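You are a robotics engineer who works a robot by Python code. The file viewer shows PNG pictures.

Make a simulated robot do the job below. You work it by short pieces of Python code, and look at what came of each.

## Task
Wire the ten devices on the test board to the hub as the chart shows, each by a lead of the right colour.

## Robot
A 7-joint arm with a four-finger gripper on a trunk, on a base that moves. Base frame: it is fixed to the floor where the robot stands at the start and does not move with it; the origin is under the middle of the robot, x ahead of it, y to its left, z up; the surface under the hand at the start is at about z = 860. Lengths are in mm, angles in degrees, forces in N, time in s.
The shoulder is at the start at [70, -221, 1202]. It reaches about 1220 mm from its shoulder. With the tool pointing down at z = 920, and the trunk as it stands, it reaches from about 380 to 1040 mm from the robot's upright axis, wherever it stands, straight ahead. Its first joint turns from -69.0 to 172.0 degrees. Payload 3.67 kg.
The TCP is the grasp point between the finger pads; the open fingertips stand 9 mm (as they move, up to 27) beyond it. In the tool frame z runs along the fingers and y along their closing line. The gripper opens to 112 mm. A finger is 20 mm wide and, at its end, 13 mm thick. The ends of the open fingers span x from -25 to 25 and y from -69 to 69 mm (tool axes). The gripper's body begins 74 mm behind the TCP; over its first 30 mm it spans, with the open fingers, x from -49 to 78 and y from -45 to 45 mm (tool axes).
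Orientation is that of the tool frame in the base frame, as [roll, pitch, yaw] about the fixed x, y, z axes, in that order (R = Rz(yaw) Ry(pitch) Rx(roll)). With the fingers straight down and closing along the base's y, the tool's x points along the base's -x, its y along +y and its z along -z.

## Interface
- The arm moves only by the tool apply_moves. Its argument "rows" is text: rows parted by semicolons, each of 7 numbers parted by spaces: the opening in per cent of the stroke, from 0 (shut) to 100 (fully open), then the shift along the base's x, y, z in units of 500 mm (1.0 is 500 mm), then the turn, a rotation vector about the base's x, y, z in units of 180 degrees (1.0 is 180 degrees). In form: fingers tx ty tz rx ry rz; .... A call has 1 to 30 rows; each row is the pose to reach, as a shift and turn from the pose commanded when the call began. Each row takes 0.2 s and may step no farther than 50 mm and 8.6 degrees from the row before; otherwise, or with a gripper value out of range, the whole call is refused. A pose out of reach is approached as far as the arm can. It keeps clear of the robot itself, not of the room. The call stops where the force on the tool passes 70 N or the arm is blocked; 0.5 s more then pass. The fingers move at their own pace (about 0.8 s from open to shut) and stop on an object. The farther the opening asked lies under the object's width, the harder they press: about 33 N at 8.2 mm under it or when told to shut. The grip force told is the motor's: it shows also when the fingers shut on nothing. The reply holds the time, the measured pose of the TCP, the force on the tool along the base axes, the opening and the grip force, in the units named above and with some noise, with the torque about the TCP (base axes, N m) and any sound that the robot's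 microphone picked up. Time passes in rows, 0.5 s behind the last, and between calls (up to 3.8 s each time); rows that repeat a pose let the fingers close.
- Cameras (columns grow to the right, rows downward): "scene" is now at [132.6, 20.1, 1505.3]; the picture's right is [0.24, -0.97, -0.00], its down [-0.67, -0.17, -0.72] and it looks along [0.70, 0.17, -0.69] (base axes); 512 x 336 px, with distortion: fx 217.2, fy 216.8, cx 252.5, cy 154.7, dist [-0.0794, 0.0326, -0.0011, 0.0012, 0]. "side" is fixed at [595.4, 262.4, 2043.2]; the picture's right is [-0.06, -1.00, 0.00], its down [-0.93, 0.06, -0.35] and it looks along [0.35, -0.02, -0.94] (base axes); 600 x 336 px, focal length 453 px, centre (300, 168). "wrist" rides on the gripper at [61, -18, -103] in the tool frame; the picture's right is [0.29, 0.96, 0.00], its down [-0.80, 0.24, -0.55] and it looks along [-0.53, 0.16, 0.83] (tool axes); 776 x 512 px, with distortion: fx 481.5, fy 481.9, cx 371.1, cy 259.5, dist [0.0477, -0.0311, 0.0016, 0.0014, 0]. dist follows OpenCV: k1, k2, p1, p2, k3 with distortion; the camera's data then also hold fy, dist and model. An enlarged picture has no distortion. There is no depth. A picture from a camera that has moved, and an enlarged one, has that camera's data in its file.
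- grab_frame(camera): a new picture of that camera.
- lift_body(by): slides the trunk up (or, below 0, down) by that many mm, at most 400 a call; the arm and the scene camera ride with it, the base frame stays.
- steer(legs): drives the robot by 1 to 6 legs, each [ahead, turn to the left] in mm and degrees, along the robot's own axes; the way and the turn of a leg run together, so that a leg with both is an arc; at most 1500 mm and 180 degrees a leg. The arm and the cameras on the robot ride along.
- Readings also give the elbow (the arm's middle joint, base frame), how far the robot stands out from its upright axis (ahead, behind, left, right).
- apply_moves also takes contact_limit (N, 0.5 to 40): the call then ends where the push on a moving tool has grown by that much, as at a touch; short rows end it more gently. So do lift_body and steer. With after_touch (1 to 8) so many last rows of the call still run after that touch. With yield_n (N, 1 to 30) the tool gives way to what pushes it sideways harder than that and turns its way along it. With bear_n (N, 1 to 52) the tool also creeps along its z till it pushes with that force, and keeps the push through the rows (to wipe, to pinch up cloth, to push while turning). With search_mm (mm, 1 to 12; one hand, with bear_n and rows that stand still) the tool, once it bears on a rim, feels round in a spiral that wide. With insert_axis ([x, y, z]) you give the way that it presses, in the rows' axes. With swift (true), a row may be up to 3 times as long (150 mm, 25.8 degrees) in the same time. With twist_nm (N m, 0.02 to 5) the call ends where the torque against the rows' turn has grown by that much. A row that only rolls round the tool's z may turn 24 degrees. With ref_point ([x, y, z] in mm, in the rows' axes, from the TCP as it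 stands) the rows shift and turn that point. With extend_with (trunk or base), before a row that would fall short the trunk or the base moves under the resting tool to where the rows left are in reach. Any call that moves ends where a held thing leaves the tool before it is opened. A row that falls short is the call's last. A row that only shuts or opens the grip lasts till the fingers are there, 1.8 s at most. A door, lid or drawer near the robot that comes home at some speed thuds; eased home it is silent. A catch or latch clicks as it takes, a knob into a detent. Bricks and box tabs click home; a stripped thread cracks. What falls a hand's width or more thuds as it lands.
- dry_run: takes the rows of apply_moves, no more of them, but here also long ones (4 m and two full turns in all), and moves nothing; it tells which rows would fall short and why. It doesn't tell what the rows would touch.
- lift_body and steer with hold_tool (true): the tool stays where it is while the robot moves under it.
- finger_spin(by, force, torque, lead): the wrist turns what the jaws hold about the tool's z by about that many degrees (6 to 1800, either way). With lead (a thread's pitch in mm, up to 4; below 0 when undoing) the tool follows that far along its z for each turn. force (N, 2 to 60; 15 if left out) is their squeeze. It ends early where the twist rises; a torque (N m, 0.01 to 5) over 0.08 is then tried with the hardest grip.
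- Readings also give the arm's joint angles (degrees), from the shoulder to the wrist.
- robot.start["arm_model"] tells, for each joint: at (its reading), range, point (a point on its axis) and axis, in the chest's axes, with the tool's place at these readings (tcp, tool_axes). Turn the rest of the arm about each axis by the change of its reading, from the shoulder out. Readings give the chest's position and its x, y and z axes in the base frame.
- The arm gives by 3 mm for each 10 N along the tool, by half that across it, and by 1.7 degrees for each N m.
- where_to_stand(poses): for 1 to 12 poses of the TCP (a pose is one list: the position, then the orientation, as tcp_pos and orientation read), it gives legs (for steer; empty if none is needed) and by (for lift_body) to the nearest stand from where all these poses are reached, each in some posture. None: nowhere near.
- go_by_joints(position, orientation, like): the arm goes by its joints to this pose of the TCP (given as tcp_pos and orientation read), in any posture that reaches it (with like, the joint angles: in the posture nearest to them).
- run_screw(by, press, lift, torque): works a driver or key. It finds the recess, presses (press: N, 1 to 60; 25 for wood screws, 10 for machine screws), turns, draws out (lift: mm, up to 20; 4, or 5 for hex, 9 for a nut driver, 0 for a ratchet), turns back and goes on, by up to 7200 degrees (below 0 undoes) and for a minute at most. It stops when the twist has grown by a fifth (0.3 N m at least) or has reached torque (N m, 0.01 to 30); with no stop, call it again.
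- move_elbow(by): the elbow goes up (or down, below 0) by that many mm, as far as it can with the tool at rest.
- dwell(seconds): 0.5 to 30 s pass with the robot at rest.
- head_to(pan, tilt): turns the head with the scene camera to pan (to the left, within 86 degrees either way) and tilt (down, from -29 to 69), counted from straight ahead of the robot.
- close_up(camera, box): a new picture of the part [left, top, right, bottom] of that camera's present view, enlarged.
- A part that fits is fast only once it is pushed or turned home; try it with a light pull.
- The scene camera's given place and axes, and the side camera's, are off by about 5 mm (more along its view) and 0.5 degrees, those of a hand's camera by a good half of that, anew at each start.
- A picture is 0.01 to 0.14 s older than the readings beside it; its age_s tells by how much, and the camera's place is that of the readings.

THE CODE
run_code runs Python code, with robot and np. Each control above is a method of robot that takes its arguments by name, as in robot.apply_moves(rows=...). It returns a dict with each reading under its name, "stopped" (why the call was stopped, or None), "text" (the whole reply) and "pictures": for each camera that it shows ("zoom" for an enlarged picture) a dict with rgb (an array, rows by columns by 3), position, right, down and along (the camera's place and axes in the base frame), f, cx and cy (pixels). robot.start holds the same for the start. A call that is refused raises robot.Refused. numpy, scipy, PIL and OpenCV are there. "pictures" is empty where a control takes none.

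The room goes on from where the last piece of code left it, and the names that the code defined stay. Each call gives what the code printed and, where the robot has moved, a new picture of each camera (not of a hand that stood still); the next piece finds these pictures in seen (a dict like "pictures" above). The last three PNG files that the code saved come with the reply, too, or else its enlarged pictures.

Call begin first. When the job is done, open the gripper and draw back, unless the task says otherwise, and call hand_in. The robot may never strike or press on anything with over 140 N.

Request:
begin()

```text
The code runs in /workdir/runs/start0.
time_s: 0.0
tcp_pos: [707.3, -192.8, 1210.5]
orientation: [-180.0, 0.0, -180.0]
force: [-0.6, 0.4, -0.4]
wrist_torque: [0.0, 0.0, -0.01]
gripper_width: 111.8
gripper_force: 0.2
joint angles: [158.8, -1.9, 1.5, 103.3, 1.4, -55.4, 1.3]
elbow: [290.3, -202.3, 1676.2]
trunk travel left (down, up): [-650.0, 190.0]
robot x, y, heading: [-4.1, 1.6, -0.1]
stands out: [762.0, 280.0, 300.0, 300.0]
chest position: [0.8, 0.1, 1202.7]
chest axes: [[1.0, 0.0, -0.0002], [0.0, 1.0, 0.0003], [0.0002, -0.0003, 1.0]]
head pan, tilt: [14.0, 43.7]
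at 0 s; pictures: scene, wrist, side
```

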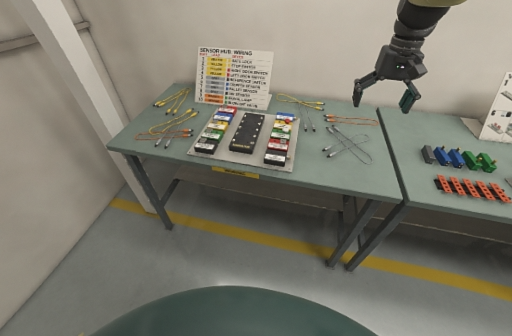

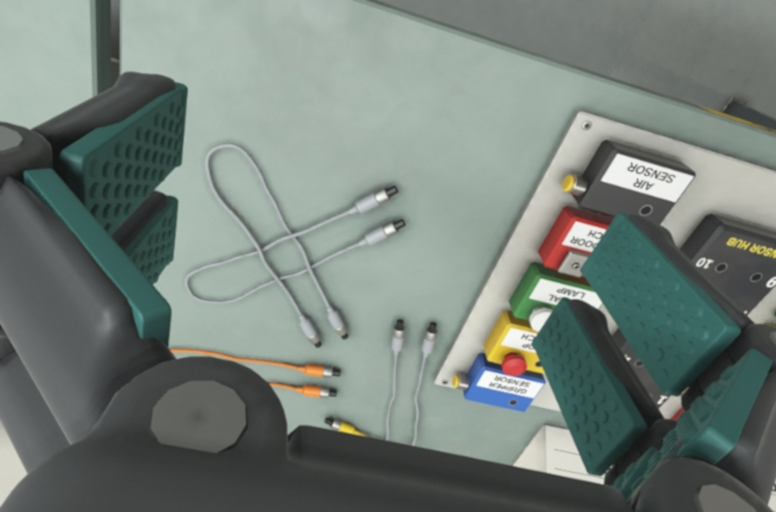

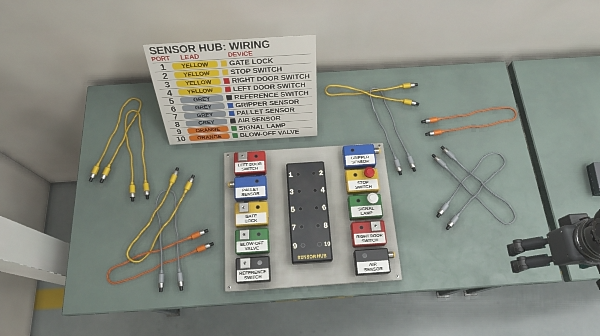

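```python
from PIL import Image
import cv2
def sv(p,name):
    Image.fromarray(p['rgb'] if isinstance(p,dict) else p).save(name)
r=robot.close_up(camera='side',box=[130,25,330,150]); sv(r['pictures']['zoom'],'a.png')
print({k:v for k,v in r['pictures']['zoom'].items() if k!='rgb'}, r['pictures']['zoom']['rgb'].shape)
r=robot.close_up(camera='side',box=[210,135,410,300]); sv(r['pictures']['zoom'],'b.png')
print(r['text'])
print(robot.start.keys())
print(robot.start['arm_model'])
for k,p in robot.start['pictures'].items(): print(k,{a:b for a,b in p.items() if a!='rgb'})
```

```text
{'position': array([ 595.4,  262.4, 2043.2]), 'right': array([-0.059 , -0.9983,  0.    ]), 'down': array([-0.9339,  0.0552, -0.3532]), 'along': array([ 0.3526, -0.0208, -0.9355]), 'f': 1217.1, 'cx': 488.2, 'cy': 384.4, 'age_s': 0.036} (336, 600, 3)
2.04 times; it has an f, cx and cy of its own
dict_keys(['stopped', 'text', 'time_s', 'tcp_pos', 'orientation', 'force', 'wrist_torque', 'gripper_width', 'gripper_force', 'joint angles', 'elbow', 'trunk travel left (down, up)', 'robot x, y, heading', 'stands out', 'chest position', 'chest axes', 'head pan, tilt', 'pictures', 'arm_model'])
{'at': [158.81, -1.86, 1.52, 103.33, 1.44, -55.45, 1.27], 'range': [[-66.0, 170.0], [-23.0, 147.0], [-147.0, 147.0], [2.0, 144.0], [-164.0, 164.0], [-115.0, 115.0], [-172.0, 172.0]], 'point': [[69.8, -135.9, 0.1], [69.8, -221.2, 0.2], [126.1, -216.1, 145.5], [291.6, -203.2, 471.5], [438.8, -199.0, 414.6], [707.6, -193.1, 229.5], [707.6, -193.1, 174.5]], 'axis': [[0.0, -1.0, 0.0003], [0.9325, -0.0001, -0.3612], [0.3611, 0.0327, 0.932], [-0.0365, 0.9991, -0.0209], [0.8235, 0.0182, -0.567], [0.0222, -0.9998, 0.0002], [0.0002, -0.0002, -1.0]], 'slides': [False, False, False, False, False, False, False], 'tcp': [707.7, -193.1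, 8.0], 'tool_axes': [[-1.0, -0.0001, -0.0002], [-0.0001, 1.0, -0.0002], [0.0002, -0.0002, -1.0]]}
scene {'position': array([ 132.6,   20.1, 1505.3]), 'right': array([ 2.416e-01, -9.704e-01, -3.000e-04]), 'down': array([-0.6711, -0.1669, -0.7223]), 'along': array([ 0.7009,  0.1747, -0.6915]), 'f': 217.2, 'cx': 252.5, 'cy': 154.7, 'fy': 216.8, 'dist': array([-0.0794,  0.0326, -0.0011,  0.0012,  0.    ]), 'model': 'radial', 'age_s': 0.034}
wrist {'position': array([ 646.4, -212.9, 1314.5]), 'right': array([-0.2894,  0.9572,  0.0015]), 'down': array([0.7971, 0.2401, 0.554 ]), 'along': array([ 0.5299,  0.1615, -0.8325]), 'f': 481.5, 'cx': 371.1, 'cy': 259.5, 'fy': 481.9, 'dist': array([ 0.0477, -0.0311,  0.0016,  0.0014,  0.    ]), 'model': 'radial', 'age_s': 0.025}
side {'position': array([ 595.4,  262.4, 2043.2]), 'right': array([-0.059 , -0.9983,  0.    ]), 'down': array([-0.9339,  0.0552, -0.3532]), 'along': array([ 0.3526, -0.0208, -0.9355]), 'f': 452.8, 'cx': 300.0, 'cy': 168.0, 'age_s': 0.036}
at 0 s; pictures: a.png, b.png
```

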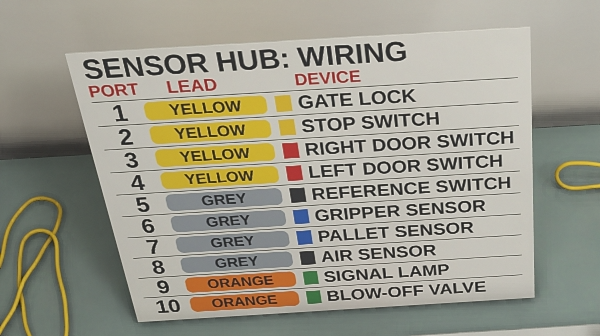

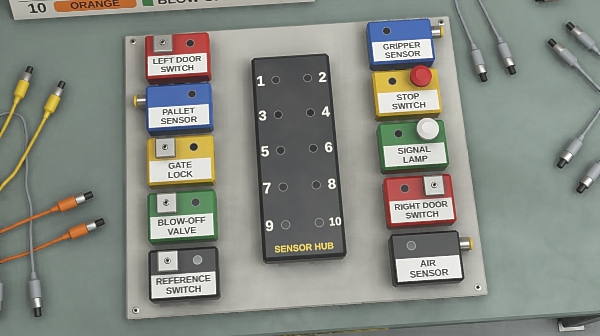

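```python
r=robot.close_up(camera='side',box=[70,85,230,300]); sv(r['pictures']['zoom'],'a.png')
r=robot.close_up(camera='side',box=[315,70,535,240]); sv(r['pictures']['zoom'],'b.png')
r=robot.close_up(camera='side',box=[230,145,330,205]); sv(r['pictures']['zoom'],'c.png')
```

```text
at 0 s; pictures: a.png, b.png, c.png
```

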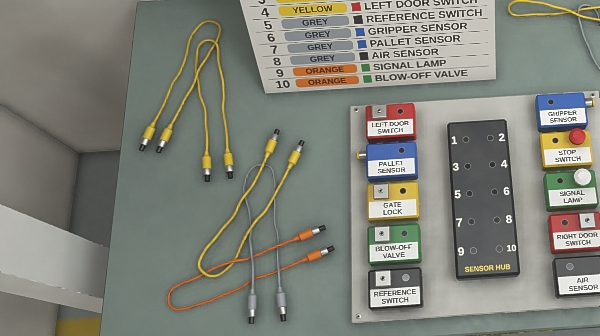

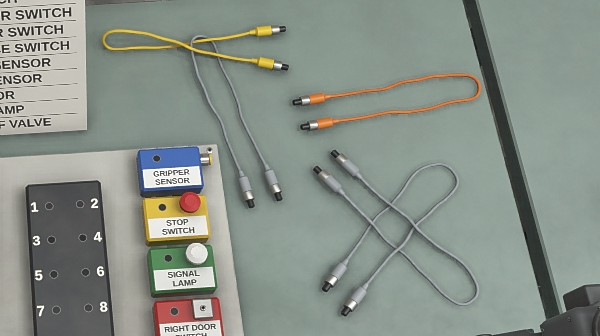

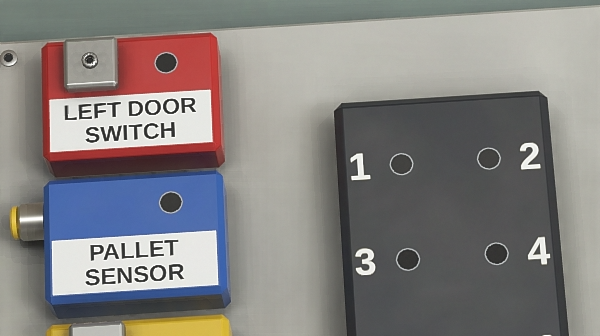

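```python
from scipy.spatial.transform import Rotation as Rot
np.set_printoptions(precision=2,suppress=True,linewidth=160)
def ray(p,u,v):
    fy=p.get('fy',p['f'])
    if 'dist' in p and p['dist'] is not None:
        K=np.array([[p['f'],0,p['cx']],[0,fy,p['cy']],[0,0,1.]])
        x,y=cv2.undistortPoints(np.array([[[u,v]]],float),K,np.array(p['dist'],float))[0,0]
    else:
        x,y=(u-p['cx'])/p['f'],(v-p['cy'])/fy
    d=np.array(p['along'])+x*np.array(p['right'])+y*np.array(p['down'])
    return np.array(p['position'],float),d/np.linalg.norm(d)
def onz(p,u,v,z):
    o,d=ray(p,u,v); return o+d*(z-o[2])/d[2]
def proj(p,P):
    P=np.atleast_2d(np.array(P,float))-np.array(p['position'])
    c=np.stack([P@np.array(p['right']),P@np.array(p['down']),P@np.array(p['along'])],1)
    K=np.array([[p['f'],0,p['cx']],[0,p.get('fy',p['f']),p['cy']],[0,0,1.]])
    dist=np.array(p['dist'],float) if 'dist' in p else np.zeros(5)
    return cv2.projectPoints(c,np.zeros(3),np.zeros(3),K,dist)[0][:,0,:]
def tri(obs):
    A=np.zeros((3,3));b=np.zeros(3);rs=[]
    for p,u,v in obs:
        o,d=ray(p,u,v);M=np.eye(3)-np.outer(d,d);A+=M;b+=M@o;rs.append((o,M))
    X=np.linalg.solve(A,b)
    return X,[round(float(np.linalg.norm(M@(X-o))),2) for o,M in rs]
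S0=robot.start['pictures']['side']; W0=robot.start['pictures']['wrist']; C0=robot.start['pictures']['scene']
for n,(u,v) in dict(tabFL=(62,315),tabFR=(560,283),tabBL=(87,85),tabBR=(505,62),bFL=(224,292),bFR=(402,281),bBL=(223,153),bBR=(383,143),chL=(168,145),chR=(318,136)).items():
    print(n,onz(S0,u,v,860))
print(tri([(S0,398,277),(W0,586,125)]))
r=robot.close_up(camera='scene',box=[335,20,455,125]); sv(r['pictures']['zoom'],'a.png')
r=robot.close_up(camera='wrist',box=[290,170,460,360]); sv(r['pictures']['zoom'],'b.png')
r=robot.close_up(camera='side',box=[490,200,600,290]); sv(r['pictures']['zoom'],'c.png')
```

```text
tabFL [686.01 850.35 860.  ]
tabFR [ 689.5 -407.   860. ]
tabBL [1344.84  858.5   860.  ]
tabBR [1350.86 -411.45  860.  ]
bFL [717.77 447.95 860.  ]
bFR [718.21  -5.65 860.  ]
bBL [1099.48  450.85  860.  ]
bBR [1103.49   -4.78  860.  ]
chL [1133.43  607.24  860.  ]
chR [1136.3   178.73  860.  ]
(array([725.03,   9.87, 890.32]), [0.31, 0.31])
at 0 s; pictures: a.png, b.png, c.png
```

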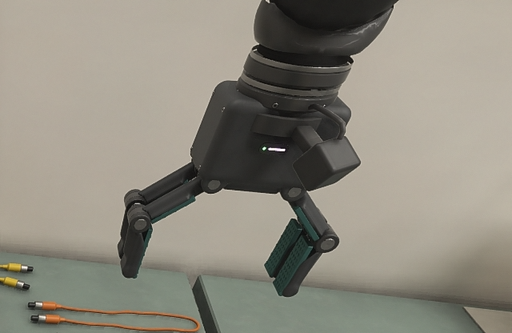

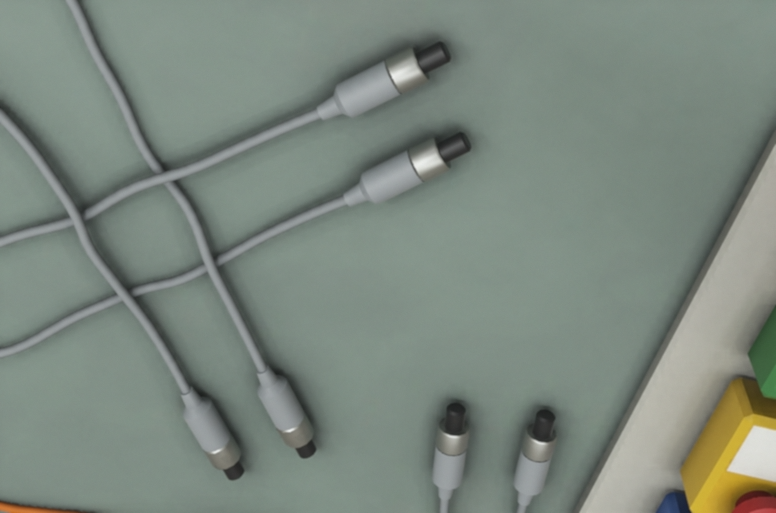

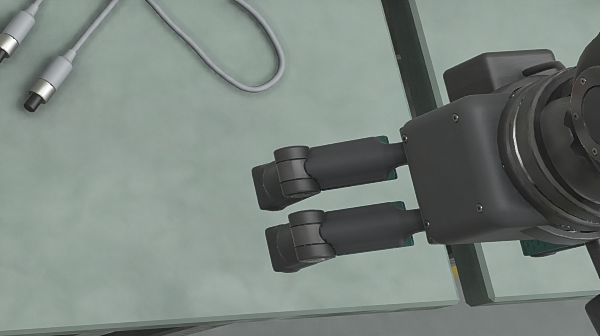

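```python
LAST=robot.start
GRIP=100.
def Rof(o): return Rot.from_euler('xyz',o,degrees=True).as_matrix()
def pose(r=None):
    r=r or LAST
    return np.array(r['tcp_pos'],float),Rof(r['orientation'])
def upd(r):
    global LAST
    if 'tcp_pos' in r: LAST=r
    return r
def brief(r=None):
    r=r or LAST
    print('t',r['time_s'],'p',r['tcp_pos'],'o',r['orientation'],'F',r['force'],'T',r['wrist_torque'],'w',r['gripper_width'],'gf',r['gripper_force'],'stop',r['stopped'])
def mkrows(wps,g,step=40,astep=7,hold=0,start=None):
    # wps: list of (p,R[,g]); rows relative to start pose
    p0,R0=start or pose()
    out=[];pp,Rp=p0,R0
    for w in wps:
        p,R=np.array(w[0],float),w[1]
        gg=w[2] if len(w)>2 else g
        rv=Rot.from_matrix(R@Rp.T).as_rotvec()
        n=max(1,int(np.ceil(max(np.linalg.norm(p-pp)/step,np.degrees(np.linalg.norm(rv))/astep))))
        for i in range(1,n+1):
            out.append((gg,pp+(p-pp)*i/n,Rot.from_rotvec(rv*i/n).as_matrix()@Rp))
        pp,Rp=p,R
    out+= [out[-1]]*hold
    return out
def fmt(rows,p0,R0):
    return '; '.join('%.2f %.6f %.6f %.6f %.6f %.6f %.6f'%(g,*((p-p0)/500),*(Rot.from_matrix(R@R0.T).as_rotvec()/np.pi)) for g,p,R in rows)
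def path(wps,g=None,step=40,astep=7,hold=0,quiet=False,**kw):
    global GRIP
    if g is None: g=GRIP
    p0,R0=pose()
    rows=mkrows(wps,g,step,astep,hold)
    while rows:
        ch=rows[:30]
        # keep the turn of one call under 170 deg
        for i,(gg,p,R) in enumerate(ch):
            if Rot.from_matrix(R@R0.T).magnitude()>np.radians(170): ch=ch[:i];break
        rows=rows[len(ch):]
        r=upd(robot.apply_moves(rows=fmt(ch,p0,R0),**kw)); GRIP=ch[-1][0]
        p0,R0=ch[-1][1],ch[-1][2]
        if r['stopped']: break
    if not quiet or r['stopped']: brief(r)
    return r
def goto(p,R=None,g=None,**kw):
    if R is None: R=pose()[1]
    return path([(p,R)],g,**kw)
def rel(d,g=None,**kw):
    p,R=pose(); return goto(p+np.array(d,float),R,g,**kw)
def grip(g,n=1,quiet=False):
    global GRIP
    GRIP=g
    r=upd(robot.apply_moves(rows='; '.join(['%.2f 0 0 0 0 0 0'%g]*n)))
    if not quiet: brief(r)
    return r
def dry(wps):
    p0,R0=pose()
    r=robot.dry_run(rows=fmt([(GRIP,np.array(w[0],float),w[1]) for w in wps],p0,R0)); print(r['text']); return r
def cam(c): return robot.grab_frame(camera=c)['pictures'][c]
def zoom(c,box): return robot.close_up(camera=c,box=[int(round(b)) for b in box])['pictures']['zoom']
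r=grip(12,2); print(r['text'])
sv(zoom('scene',[345,30,445,120]),'a.png')
sv(zoom('side',[500,210,600,290]),'c.png')
```

```text
t 1.4 p [707.8, -192.8, 1211.0] o [179.9, 0.0, -179.9] F [-0.4, 0.5, 0.8] T [-0.03, 0.0, 0.01] w 13.7 gf 0.0 stop None
time_s: 1.4
tcp_pos: [707.8, -192.8, 1211.0]
orientation: [179.9, 0.0, -179.9]
force: [-0.4, 0.5, 0.8]
mean force: [0.0, -0.15, -0.08]
wrist_torque: [-0.03, 0.0, 0.01]
gripper_width: 13.7
gripper_force: 0.0
joint angles: [158.8, -1.8, 1.5, 103.2, 1.4, -55.5, 1.2]
elbow: [290.3, -202.3, 1676.2]
joints allow a turn about the tool's z of: [50.0, -220.0]
trunk travel left (down, up): [-650.0, 190.0]
robot x, y, heading: [-4.1, 1.6, -0.1]
stands out: [762.0, 280.0, 300.0, 300.0]
chest position: [0.8, -0.0, 1202.7]
chest axes: [[1.0, 0.0, -0.0002], [0.0, 1.0, 0.0003], [0.0002, -0.0003, 1.0]]
head pan, tilt: [14.0, 43.7]
at 1 s; pictures: scene, wrist, side, a.png, c.png
```

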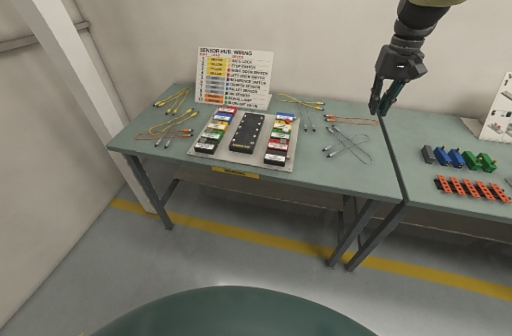

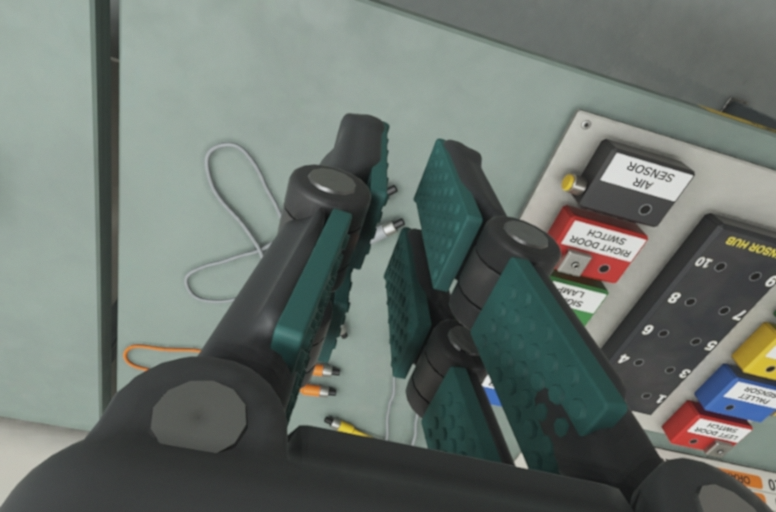

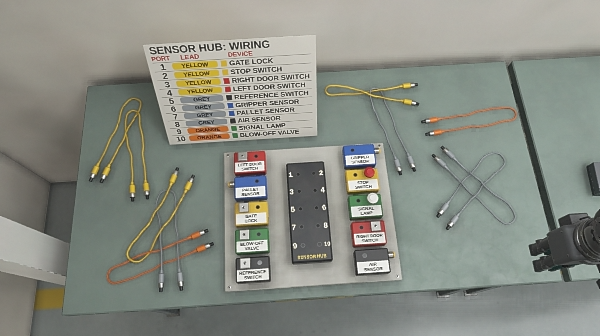

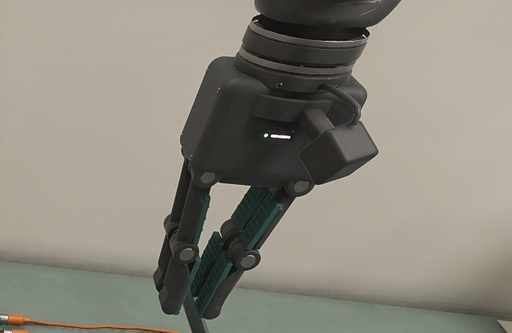

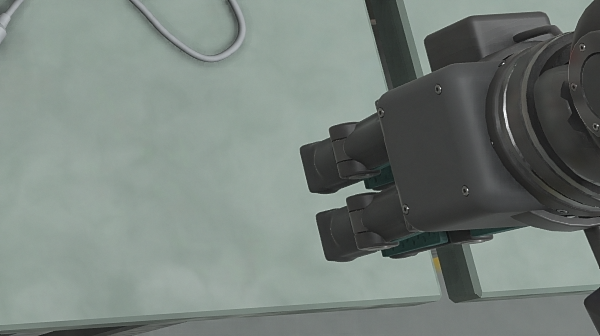

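```python
W=seen['wrist']; p,R=pose()
def totool(W,p,R):
    Q=dict(W); Q['position']=R.T@(np.array(W['position'])-p)
    for k in ('right','down','along'): Q[k]=R.T@np.array(W[k])
    return Q
Wt=totool(W,p,R); print({k:Wt[k] for k in ('position','right','down','along')})
def onplane(p,u,v,P,n):
    o,d=ray(p,u,v); return o+d*((np.array(P)-o)@n)/(d@n)
z=zoom('wrist',[280,100,580,420]); sv(z,'a.png')
for uv in [(438,139),(415,195),(437,290),(470,215),(402,230),(385,270),(393,375),(418,330)]:
    print(uv,onplane(Wt,*uv,[0,6.85,0],np.array([0,1.,0])))
```

```text
{'position': array([  60.94,  -19.91, -103.93]), 'right': array([ 0.29,  0.96, -0.  ]), 'down': array([-0.8 ,  0.24, -0.55]), 'along': array([-0.53,  0.16,  0.83])}
(438, 139) [27.51  6.85  7.38]
(415, 195) [11.65  6.85  8.52]
(437, 290) [ 13.7    6.85 -34.32]
(470, 215) [ 29.14   6.85 -33.28]
(402, 230) [1.2  6.85 7.87]
(385, 270) [-13.65   6.85   9.55]
(393, 375) [-11.56   6.85 -32.18]
(418, 330) [  3.58   6.85 -34.24]
at 1 s; pictures: a.png
```

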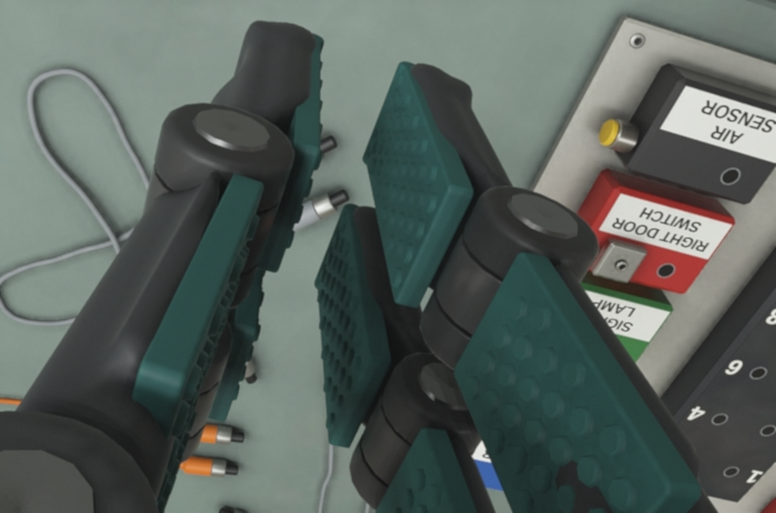

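```python
import time
t=time.time()
r=upd(robot.head_to(pan=55,tilt=40)); print(time.time()-t)
c=cam('scene'); sv(cv2.resize(c['rgb'],None,fx=2,fy=2,interpolation=cv2.INTER_CUBIC),'a.png')
print(r['text'])
```

```text
0.7619490623474121
time_s: 2.8
tcp_pos: [707.1, -192.4, 1210.7]
orientation: [179.9, 0.0, -179.9]
force: [-0.7, -0.2, 0.0]
wrist_torque: [-0.02, -0.04, 0.02]
gripper_width: 13.7
gripper_force: 0.1
joint angles: [158.8, -1.8, 1.6, 103.3, 1.5, -55.4, 1.2]
elbow: [290.3, -202.3, 1676.2]
trunk travel left (down, up): [-650.0, 190.0]
robot x, y, heading: [-4.1, 1.6, -0.1]
stands out: [762.0, 280.0, 300.0, 300.0]
chest position: [0.7, 0.1, 1202.7]
chest axes: [[1.0, 0.0, -0.0001], [0.0, 1.0, 0.0002], [0.0001, -0.0002, 1.0]]
head pan, tilt: [55.0, 40.0]
at 3 s; pictures: scene, wrist, side, a.png
```

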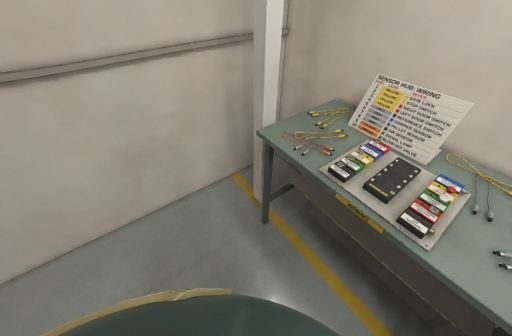

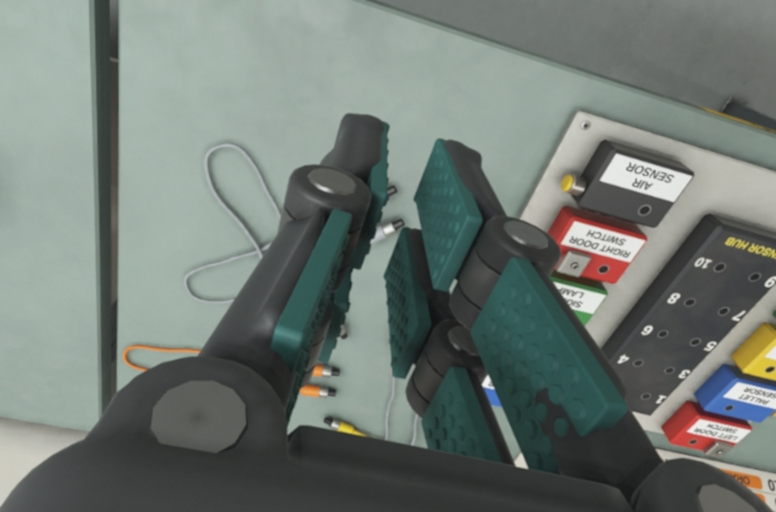

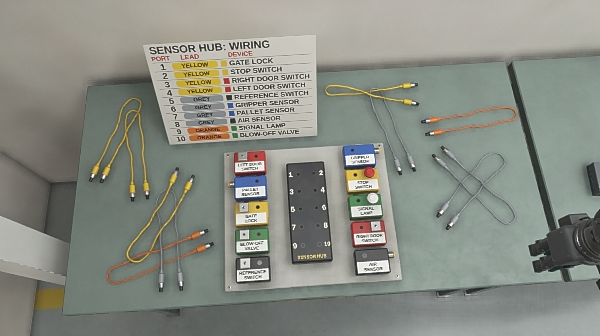

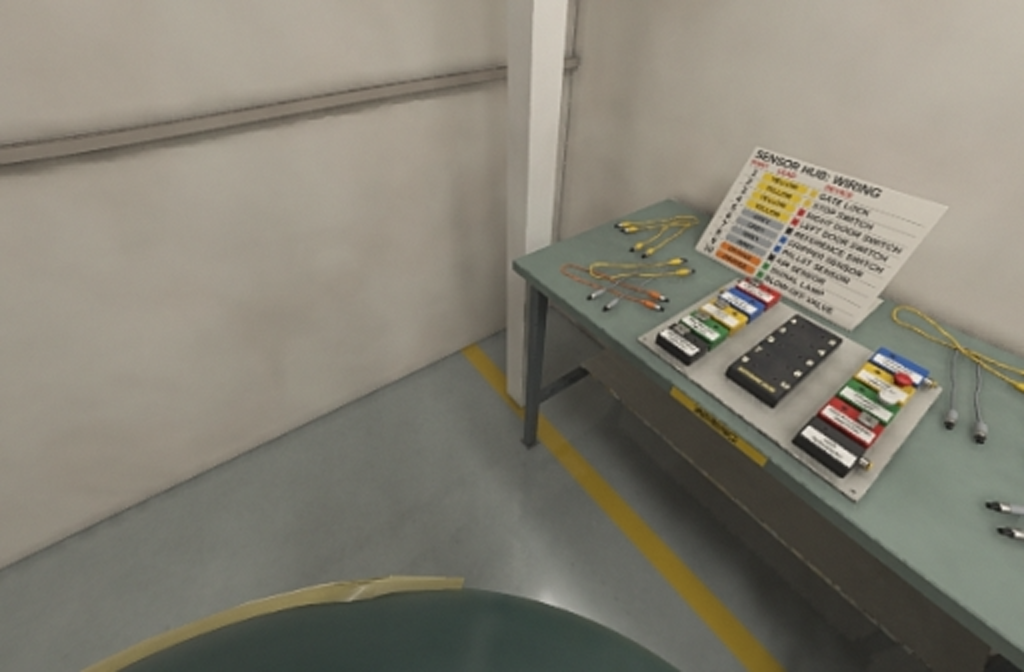

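```python
SCL=seen['scene']
print(onz(SCL,256,198,0),onz(SCL,160,204,0),onz(SCL,264,222,0))
rel([-170,0,0],g=100)
r=upd(robot.steer(legs=[[0,54],[408,0],[0,-54]])); print(r['text'])
r=upd(robot.head_to(pan=-8,tilt=45))
```

```text
[ 818.34 1043.28   -0.  ] [  96.59 1460.03    0.  ] [729.1  810.36   0.  ]
t 5.2 p [538.6, -193.2, 1207.9] o [179.9, 0.1, -180.0] F [0.1, 0.0, -0.5] T [-0.02, 0.0, -0.03] w 112.0 gf 0.0 stop None
time_s: 12.6
tcp_pos: [775.9, 117.2, 1208.5]
orientation: [180.0, 0.0, 178.5]
force: [0.3, 0.4, -0.7]
wrist_torque: [0.0, -0.03, -0.03]
gripper_width: 112.0
gripper_force: 0.1
joint angles: [169.6, 24.4, 20.1, 125.8, -31.9, -56.7, 36.2]
elbow: [420.8, -105.4, 1665.9]
trunk travel left (down, up): [-650.0, 190.0]
robot x, y, heading: [244.0, 321.4, -1.6]
stands out: [608.0, 280.0, 300.0, 512.0]
chest position: [243.4, 322.1, 1202.7]
chest axes: [[0.9996, -0.0265, -0.0002], [0.0265, 0.9996, 0.0002], [0.0002, -0.0002, 1.0]]
head pan, tilt: [55.0, 40.0]
at 14 s; pictures: scene, wrist, side
```

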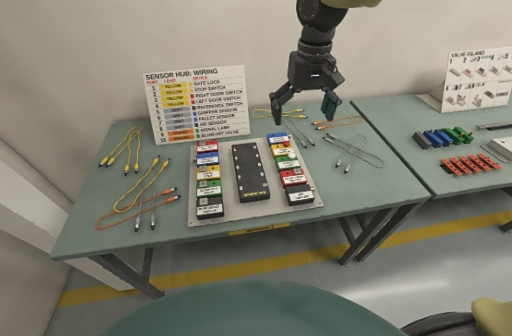

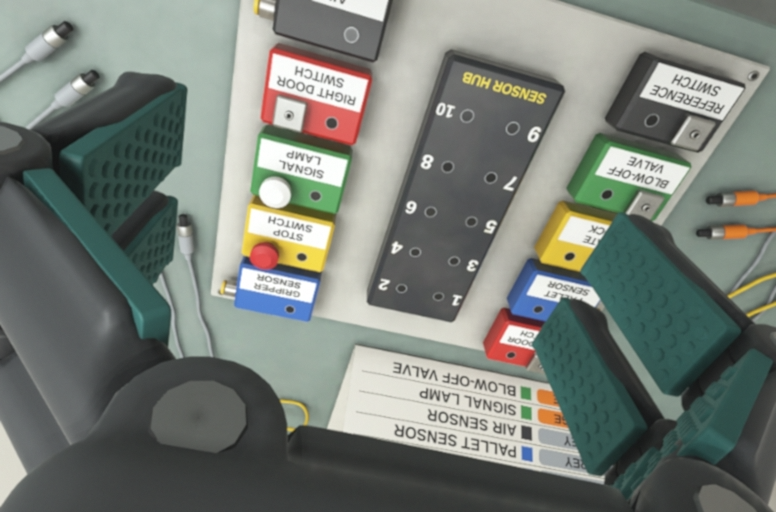

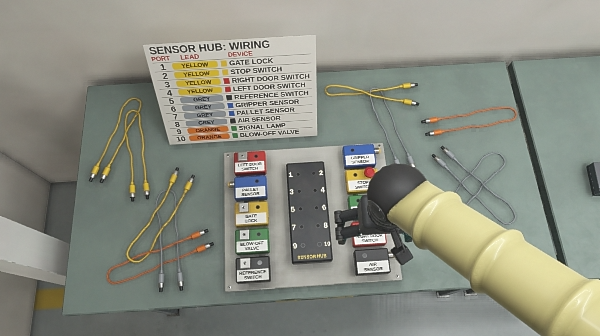

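```python
W1=seen['wrist']; P1=pose(); S1=seen['side']; C1=seen['scene']
ZB=dict(S0); ZB.update(f=452.8*336/165,cx=300+(300-310)*336/165,cy=168+(168-217.5)*336/165)
side_px=dict(h1=(276,80),h2=(307,78),h3=(278,115),h4=(310,112),h5=(280,150),h6=(313,148),h7=(283,187),h8=(316,185),h9=(285,225),h10=(319,222),
 L1=(190,43),L2=(192,94),L3=(193,147),L4=(195,202),L5=(197,260),R1=(387,31),R2=(392,81),R3=(398,133),R4=(404,188),R5=(411,245))
wr_px=dict(h1=(438,296),h2=(401,288),h3=(455,261),h4=(415,252),h5=(472,222),h6=(431,212),h7=(491,177),h8=(448,166),h9=(513,128),h10=(467,116),
 L1=(511,355),L2=(539,310),L3=(571,256),L4=(608,194),L5=(652,121),R1=(290,309),R2=(302,256),R3=(316,195),R4=(332,123),R5=(351,35))
SOCK={}
for k in side_px:
    X,e=tri([(ZB,*side_px[k]),(W1,*wr_px[k])]); SOCK[k]=X; print(k,X,e)
print('chart',tri([(S0,142,43),(C1,141,67)]),tri([(S0,316,35),(C1,244,65)]),tri([(S0,168,145),(C1,156,146)]),tri([(S0,317,136),(C1,249,135)]))
print(tri([(S0,142,43),(SCL,378,74)]),tri([(S0,316,35),(SCL,474,103)]))
```

```text
h1 [999.55 245.69 915.68] [4.06, 4.06]
h2 [1000.57  205.54  914.4 ] [4.14, 4.14]
h3 [950.05 245.35 921.65] [3.58, 3.58]
h4 [952.28 204.77 918.96] [4.07, 4.07]
h5 [903.8  244.85 923.5 ] [2.86, 2.86]
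h6 [902.8  203.9  926.52] [3.31, 3.31]
h7 [856.32 243.35 926.22] [2.08, 2.08]
h8 [855.3  202.92 930.19] [2.32, 2.32]
h9 [810.37 243.25 927.46] [0.6, 0.6]
h10 [809.91 202.17 933.64] [1.08, 1.08]
L1 [1059.49  355.78  912.65] [3.67, 3.67]
L2 [986.48 353.82 918.08] [2.98, 2.98]
L3 [916.14 353.76 917.83] [2.36, 2.36]
L4 [846.22 352.44 919.39] [1.32, 1.32]
L5 [776.92 351.69 919.73] [0.52, 0.52]
R1 [1063.36   97.03  908.43] [6.39, 6.39]
R2 [991.27  97.25 910.72] [5.9, 5.9]
R3 [916.51  97.74 922.43] [5.57, 5.57]
R4 [839.93  99.35 949.53] [3.59, 3.59]
R5 [769.98 100.31 975.64] [0.01, 0.01]
chart (array([1257.43,  595.71, 1163.08]), [5.23, 5.23]) (array([1285.22,  187.81, 1125.88]), [5.18, 5.18]) (array([1132.8 ,  611.17,  859.92]), [3.89, 3.89]) (array([1138.17,  189.23,  858.65]), [7.8, 7.8])
(array([1287.41,  609.28, 1122.2 ]), [3.93, 3.93]) (array([1277.73,  188.56, 1132.56]), [5.4, 5.4])
at 14 s; pictures: none, as the robot has not moved
```

```python
def Rd(psi,tilt=0.,side=0.):
    # tool z down, tool x towards azimuth psi; tilt>0: tool x dips (body goes over the +x side)
    c,s=np.cos(np.radians(psi)),np.sin(np.radians(psi))
    x=np.array([c,s,0]);z=np.array([0,0,-1.]);y=np.cross(z,x)
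    R=np.stack([x,y,z],1)
    return R@Rot.from_euler('y',-tilt,degrees=True).as_matrix()@Rot.from_euler('x',side,degrees=True).as_matrix()
print(Rd(180,30))
p=np.array([900,220,1080.])
dry([(p,Rd(180))]+[(p,Rd(a)) for a in (150,120,90,60,30,0,-30,-60)])
dry([(p,Rd(180))]+[(p,Rd(a)) for a in (210,240,270,300,330,360,390,420)])
```

```text
[[-0.87  0.    0.5 ]
 [ 0.    1.   -0.  ]
 [-0.5   0.   -0.87]]
would fall short: row 7 (row 7: the arm would meet the robot's body; short by 0.0 mm and 7.0 degrees; another posture of the arm reaches the last pose; with extend_with the robot looks for a place from which the rows are in reach)
would fall short: row 7 (row 7: the arm would meet the robot's body; short by 0.0 mm and 5.0 degrees; another posture of the arm reaches the last pose; with extend_with the robot looks for a place from which the rows are in reach)
at 14 s; pictures: scene, wrist, side
```

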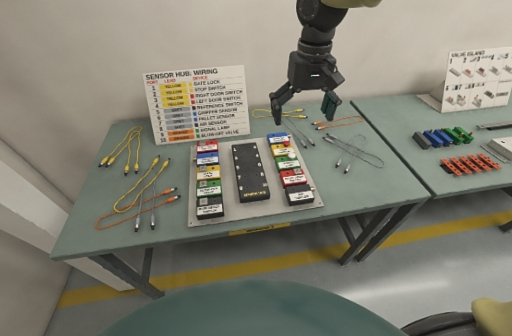

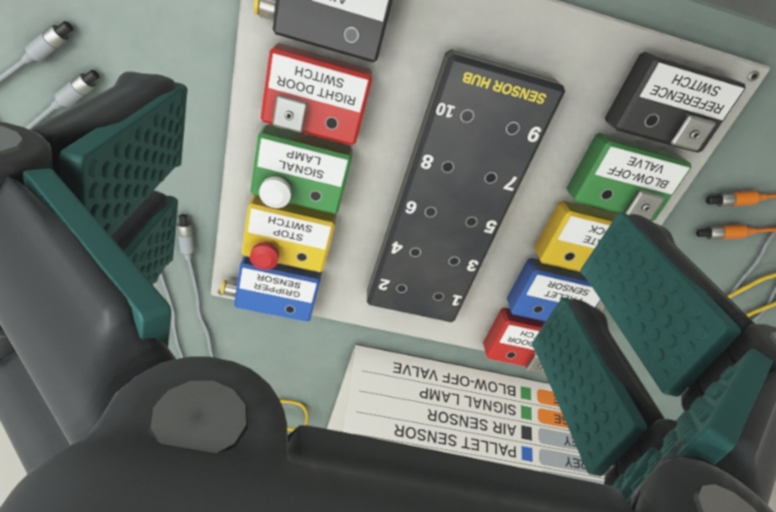

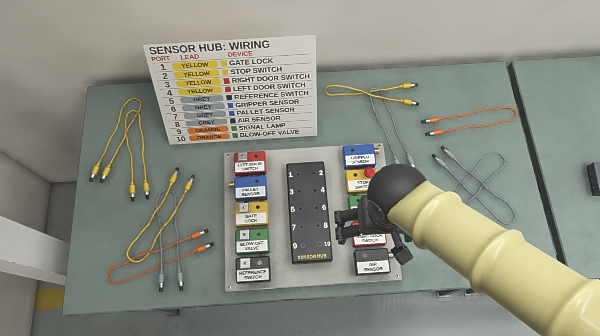

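```python
def psi_now():
    R=pose()[1]; y=R[:,1]  # y = z cross x
    return np.degrees(np.arctan2(y[0],-y[1]))%360
def mv(p,psi,tilt=0.,side=0.,g=None,**kw):
    # move with the heading interpolated inside 0..360
    p0,R0=pose(); a0=psi_now(); n=int(np.ceil(abs(psi-a0)/60))
    if n<=1: return goto(p,Rd(psi,tilt,side),g,**kw)
    p=np.array(p,float)
    t0=-np.degrees(np.arcsin(R0[2,0]))
    return path([(p0+(p-p0)*i/n,Rd(a0+(psi-a0)*i/n,t0+(tilt-t0)*i/n,side*i/n)) for i in range(1,n+1)],g,**kw)
def mpose(n=4):
    ps=[];Rs=[]
    for i in range(n):
        r=upd(robot.dwell(seconds=0.5)); p,R=pose(r); ps.append(p);Rs.append(R)
    return np.mean(ps,0),Rot.from_matrix(Rs).mean().as_matrix(),np.std(ps,0)
CAL=[]
def calshot():
    p,R,sd=mpose(5); w=cam('wrist'); CAL.append((w,p,R))
    q=totool(w,p,R); print(p,sd,q['position'],np.round(q['along']*1000),np.round(q['right']*1000))
print(psi_now())
t=time.time()
for p,psi,tilt in [([820,190,1100],180,0),([880,300,1060],180,-20),([860,100,1060],200,-15),([900,340,1080],100,0),([930,120,1080],270,0)]:
    mv(p,psi,tilt,quiet=True); calshot()
print(time.time()-t)
im=np.vstack([np.hstack([CAL[0][0]['rgb'],CAL[1][0]['rgb']]),np.hstack([CAL[2][0]['rgb'],CAL[3][0]['rgb']])]); sv(im,'a.png')
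```

```text
178.5998254669862
[ 820.72  189.24 1100.14] [0.04 0.05 0.05] [  61.42  -20.35 -105.08] [-533.  159.  831.] [286. 958.   1.]
[ 883.14  299.42 1059.64] [0.05 0.07 0.05] [  62.76  -18.62 -104.88] [-529.  161.  833.] [290. 957.  -0.]
[ 857.14   97.48 1061.86] [0.67 0.26 0.14] [  62.86  -18.95 -103.99] [-533.  160.  831.] [288. 958.   0.]
[ 900.36  341.76 1077.32] [0.08 0.19 0.1 ] [  60.63  -18.98 -104.73] [-531.  159.  832.] [288. 958.   0.]
[ 929.38  120.86 1081.16] [0.04 0.08 0.08] [  60.53  -17.47 -104.35] [-530.  158.  833.] [287. 958.   1.]
25.78719162940979
at 42 s; pictures: scene, wrist, side, a.png
```

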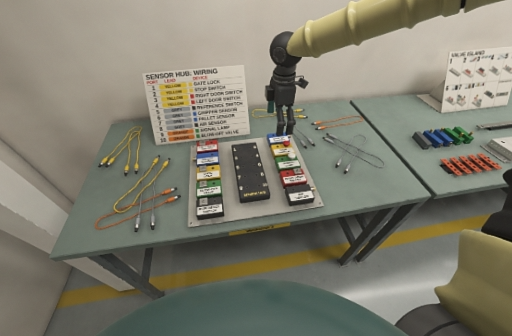

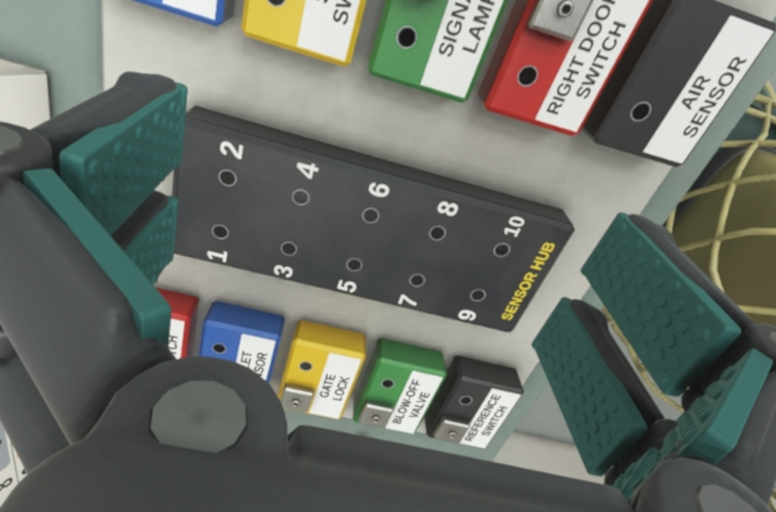

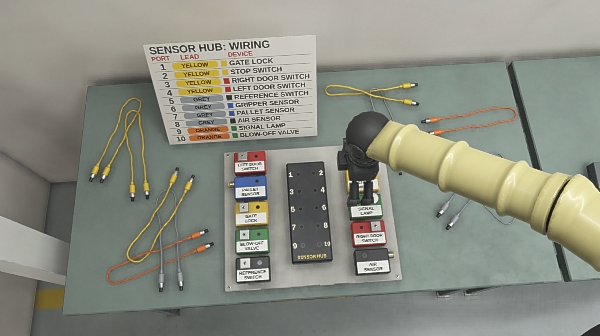

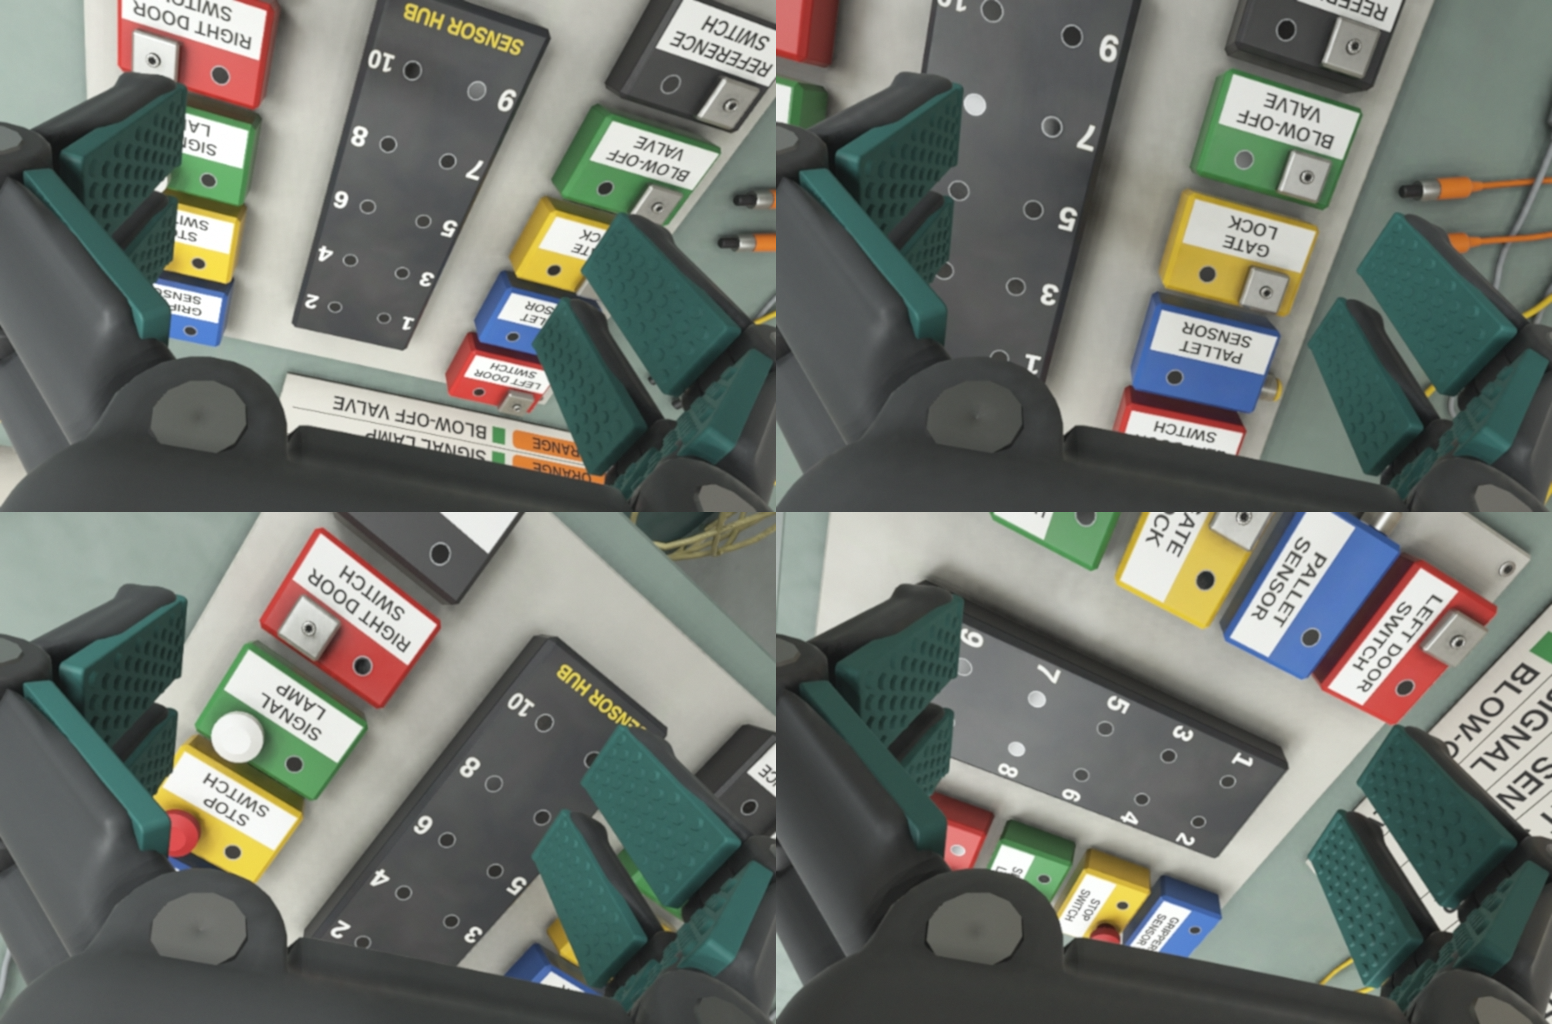

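```python
from scipy.optimize import least_squares, minimize
from scipy.ndimage import map_coordinates, gaussian_filter
picks=[
 dict(h10=(412,70),h9=(476,90),h8=(388,144),h7=(447,161),h6=(368,207),h5=(423,221),h4=(350,260),h3=(402,273),h2=(335,307),h1=(384,318),R4=(220,75),R3=(208,180),R2=(198,263),R1=(190,330),L5=(671,84),L4=(605,188),L3=(554,270),L2=(513,337),L1=(479,392)),
 dict(h9=(296,36),h8=(198,104),h7=(275,127),h6=(182,190),h5=(257,210),h3=(240,287),L5=(510,29),L4=(467,159),L3=(432,274),L2=(398,377)),
 dict(R5=(440,41),R4=(362,153),R3=(294,252),R2=(233,340),h10=(544,210),h8=(494,271),h6=(447,328),h4=(404,380),h5=(495,359),h3=(452,409),L5=(749,295)),
 dict(L3=(429,68),L2=(534,125),L1=(629,175),h7=(261,187),h5=(329,217),h3=(393,244),h1=(451,269),h8=(240,237),h6=(305,263),h4=(366,287),h2=(422,310),R3=(268,367),R2=(346,393),R1=(419,418)),
 dict(R3=(407,37),R4=(527,76),R5=(641,111),h2=(227,177),h4=(301,197),h6=(371,215),h8=(437,233),h10=(501,250),h1=(220,232),h3=(289,248),h5=(354,264),h7=(417,280),h9=(478,295),L2=(219,348),L3=(305,366),L4=(387,383),L5=(465,400))]
def ringfit(w,u,v,z,r0=4.7):
    g=gaussian_filter(w['rgb'].astype(float).max(2),0.6)
    c0=onz(w,u,v,z); a=np.linspace(0,2*np.pi,48,endpoint=False); e=np.stack([np.cos(a),np.sin(a),0*a],1)
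    rr=np.arange(2.5,7.01,0.25)
    def cost(d):
        P=c0+np.array([d[0],d[1],0])+rr[:,None,None]*e[None]
        q=proj(w,P.reshape(-1,3)); I=map_coordinates(g,[q[:,1],q[:,0]],order=1).reshape(len(rr),-1)
        return np.mean(np.minimum(np.abs(I-np.median(I,1,keepdims=True)),40)**2)
    s=minimize(cost,[0,0],method='Nelder-Mead',options=dict(initial_simplex=[[0,0],[.5,0],[0,.5]],xatol=.01,fatol=.01))
    return proj(w,c0+np.array([*s.x,0]))[0],s.x
views=CAL+[(W1,*P1)]; picks.append({k:v for k,v in wr_px.items()})
OBS=[]
for i,(pk,(w,p,R)) in enumerate(zip(picks,views)):
    for k,(u,v) in pk.items():
        uv,d=ringfit(w,u,v,900)
        if np.hypot(*d)<1.5: OBS.append((i,k,uv))
        else: print('bad',i,k,d)
names=list(SOCK)
def camfrom(p,R,t,Rc):
    Q={k:W0[k] for k in ('f','fy','cx','cy','dist')}
    M=R@Rc; Q.update(position=p+R@t,right=M[:,0],down=M[:,1],along=M[:,2]); return Q
def cammat(w): 
    M=np.stack([w['right'],w['down'],w['along']],1); U,_,V=np.linalg.svd(M); return U@V
T0=np.mean([totool(*v)['position'] for v in views],0); RC0=Rot.from_matrix([cammat(totool(*v)) for v in views]).mean().as_matrix()
def toolfromcam(w):
    R=cammat(w)@RC0.T; return np.array(w['position'])-R@T0,R
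for mode in ('tcp','cam'):
    def res(x):
        t=T0+x[:3];Rc=Rot.from_rotvec(x[3:6]/100).as_matrix()@RC0;X=x[6:].reshape(-1,3);out=[]
        cs=[camfrom(*((p,R) if mode=='tcp' else toolfromcam(w)),t,Rc) for w,p,R in views]
        for i,k,uv in OBS: out+=list(proj(cs[i],X[names.index(k)])[0]-uv)
        return np.r_[out,x[:3]/10]
    s=least_squares(res,np.r_[np.zeros(6),np.array([SOCK[k] for k in names]).ravel()])
    print(mode,'rms',np.sqrt(np.mean(s.fun**2)),s.x[:3],np.degrees(s.x[3:6]/100),T0)
    print(s.x[6:].reshape(-1,3))
```

```text
bad 5 L2 [-1.01 -1.98]
bad 5 L3 [ 0.58 -1.64]
tcp rms 0.6134199063438861 [ 3.17 -2.36  2.  ] [ 0.47 -0.28  0.22] [  61.23  -19.12 -104.33]
[[1006.09  249.31  896.93]
 [1006.28  207.46  896.91]
 [ 958.13  249.13  896.87]
 [ 958.3   207.3   896.92]
 [ 910.24  249.04  896.75]
 [ 910.38  207.17  896.82]
 [ 862.37  249.12  897.07]
 [ 862.53  207.11  896.83]
 [ 814.46  249.32  896.01]
 [ 814.6   207.69  894.9 ]
 [1064.42  359.82  897.7 ]
 [ 993.53  359.69  897.38]
 [ 921.84  359.52  897.24]
 [ 850.06  360.26  895.94]
 [ 778.18  360.31  894.95]
 [1065.47   97.42  897.84]
 [ 994.22   96.8   897.47]
 [ 922.74   96.43  896.94]
 [ 851.1    96.43  895.  ]
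 [ 778.96   96.01  895.54]]
cam rms 0.3203797936338905 [ 2.58 -6.71 -3.16] [-0.04 -0.04 -0.18] [  61.23  -19.12 -104.33]
[[1005.75  248.95  901.34]
 [1006.02  207.06  901.42]
 [ 957.71  248.83  901.54]
 [ 958.06  206.79  901.61]
 [ 909.77  248.54  901.51]
 [ 910.1   206.61  901.33]
 [ 861.86  248.25  901.29]
 [ 862.18  206.32  901.41]
 [ 813.86  247.97  900.93]
 [ 814.15  205.72  901.76]
 [1064.92  360.58  901.82]
 [ 993.04  359.96  901.38]
 [ 920.97  359.46  901.43]
 [ 849.03  359.8   900.58]
 [ 776.93  358.9   901.77]
 [1066.49   96.77  901.33]
 [ 994.61   96.14  901.35]
 [ 922.88   95.69  901.26]
 [ 851.01   95.11  901.28]
 [ 779.27   94.56  902.32]]
at 42 s; pictures: none, as the robot has not moved
```

```python
for i in range(5):
    r=upd(robot.dwell(seconds=3)); w=cam('wrist'); p,R=pose(); print(r['tcp_pos'],r['orientation'],w['position'],totool(w,p,R)['position'],np.round(w['along']*1e4),r['joint angles'])
for d in ([10,0,0],[-10,0,0],[0,10,0],[0,-10,0],[0,0,10],[0,0,-10]):
    r=rel(d,quiet=True); w=r['pictures']['wrist']; p,R=pose(); print(d,r['tcp_pos'],r['orientation'],w['position'],totool(w,p,R)['position'],np.round(w['along']*1e4),r['chest position'])
```

```text
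[929.4, 120.8, 1081.2] [-179.7, 0.0, -90.1] [ 946.2   60.3 1185.6] [  60.47  -17.45 -104.31] [-1530.  5304. -8338.] [138.7, 33.5, 36.8, 110.9, -56.5, -60.8, -41.8]
[929.4, 120.8, 1081.1] [-179.7, 0.0, -90.1] [ 946.2   60.3 1185.6] [  60.47  -17.45 -104.41] [-1530.  5304. -8338.] [138.7, 33.5, 36.8, 110.9, -56.5, -60.8, -41.8]
[929.4, 120.8, 1081.1] [-179.7, 0.0, -90.1] [ 946.2   60.3 1185.6] [  60.47  -17.45 -104.41] [-1530.  5304. -8338.] [138.7, 33.5, 36.8, 110.9, -56.5, -60.8, -41.8]
[929.4, 120.8, 1081.2] [-179.7, 0.0, -90.1] [ 946.2   60.3 1185.6] [  60.47  -17.45 -104.31] [-1530.  5304. -8338.] [138.7, 33.5, 36.8, 110.9, -56.5, -60.8, -41.8]
[929.4, 120.8, 1081.2] [-179.7, 0.0, -90.1] [ 946.2   60.3 1185.6] [  60.47  -17.45 -104.31] [-1530.  5304. -8338.] [138.7, 33.5, 36.8, 110.9, -56.5, -60.8, -41.8]
Traceback (most recent call last):
  File "code12", line 5, in <module>
    r=rel(d,quiet=True); w=r['pictures']['wrist']; p,R=pose(); print(d,r['tcp_pos'],r['orientation'],w['position'],totool(w,p,R)['position'],np.round(w['along']*1e4),r['chest position'])
                           ~~~~~~~~~~~~~^^^^^^^^^
KeyError: 'wrist'
at 58 s; pictures: scene, wrist, side
```

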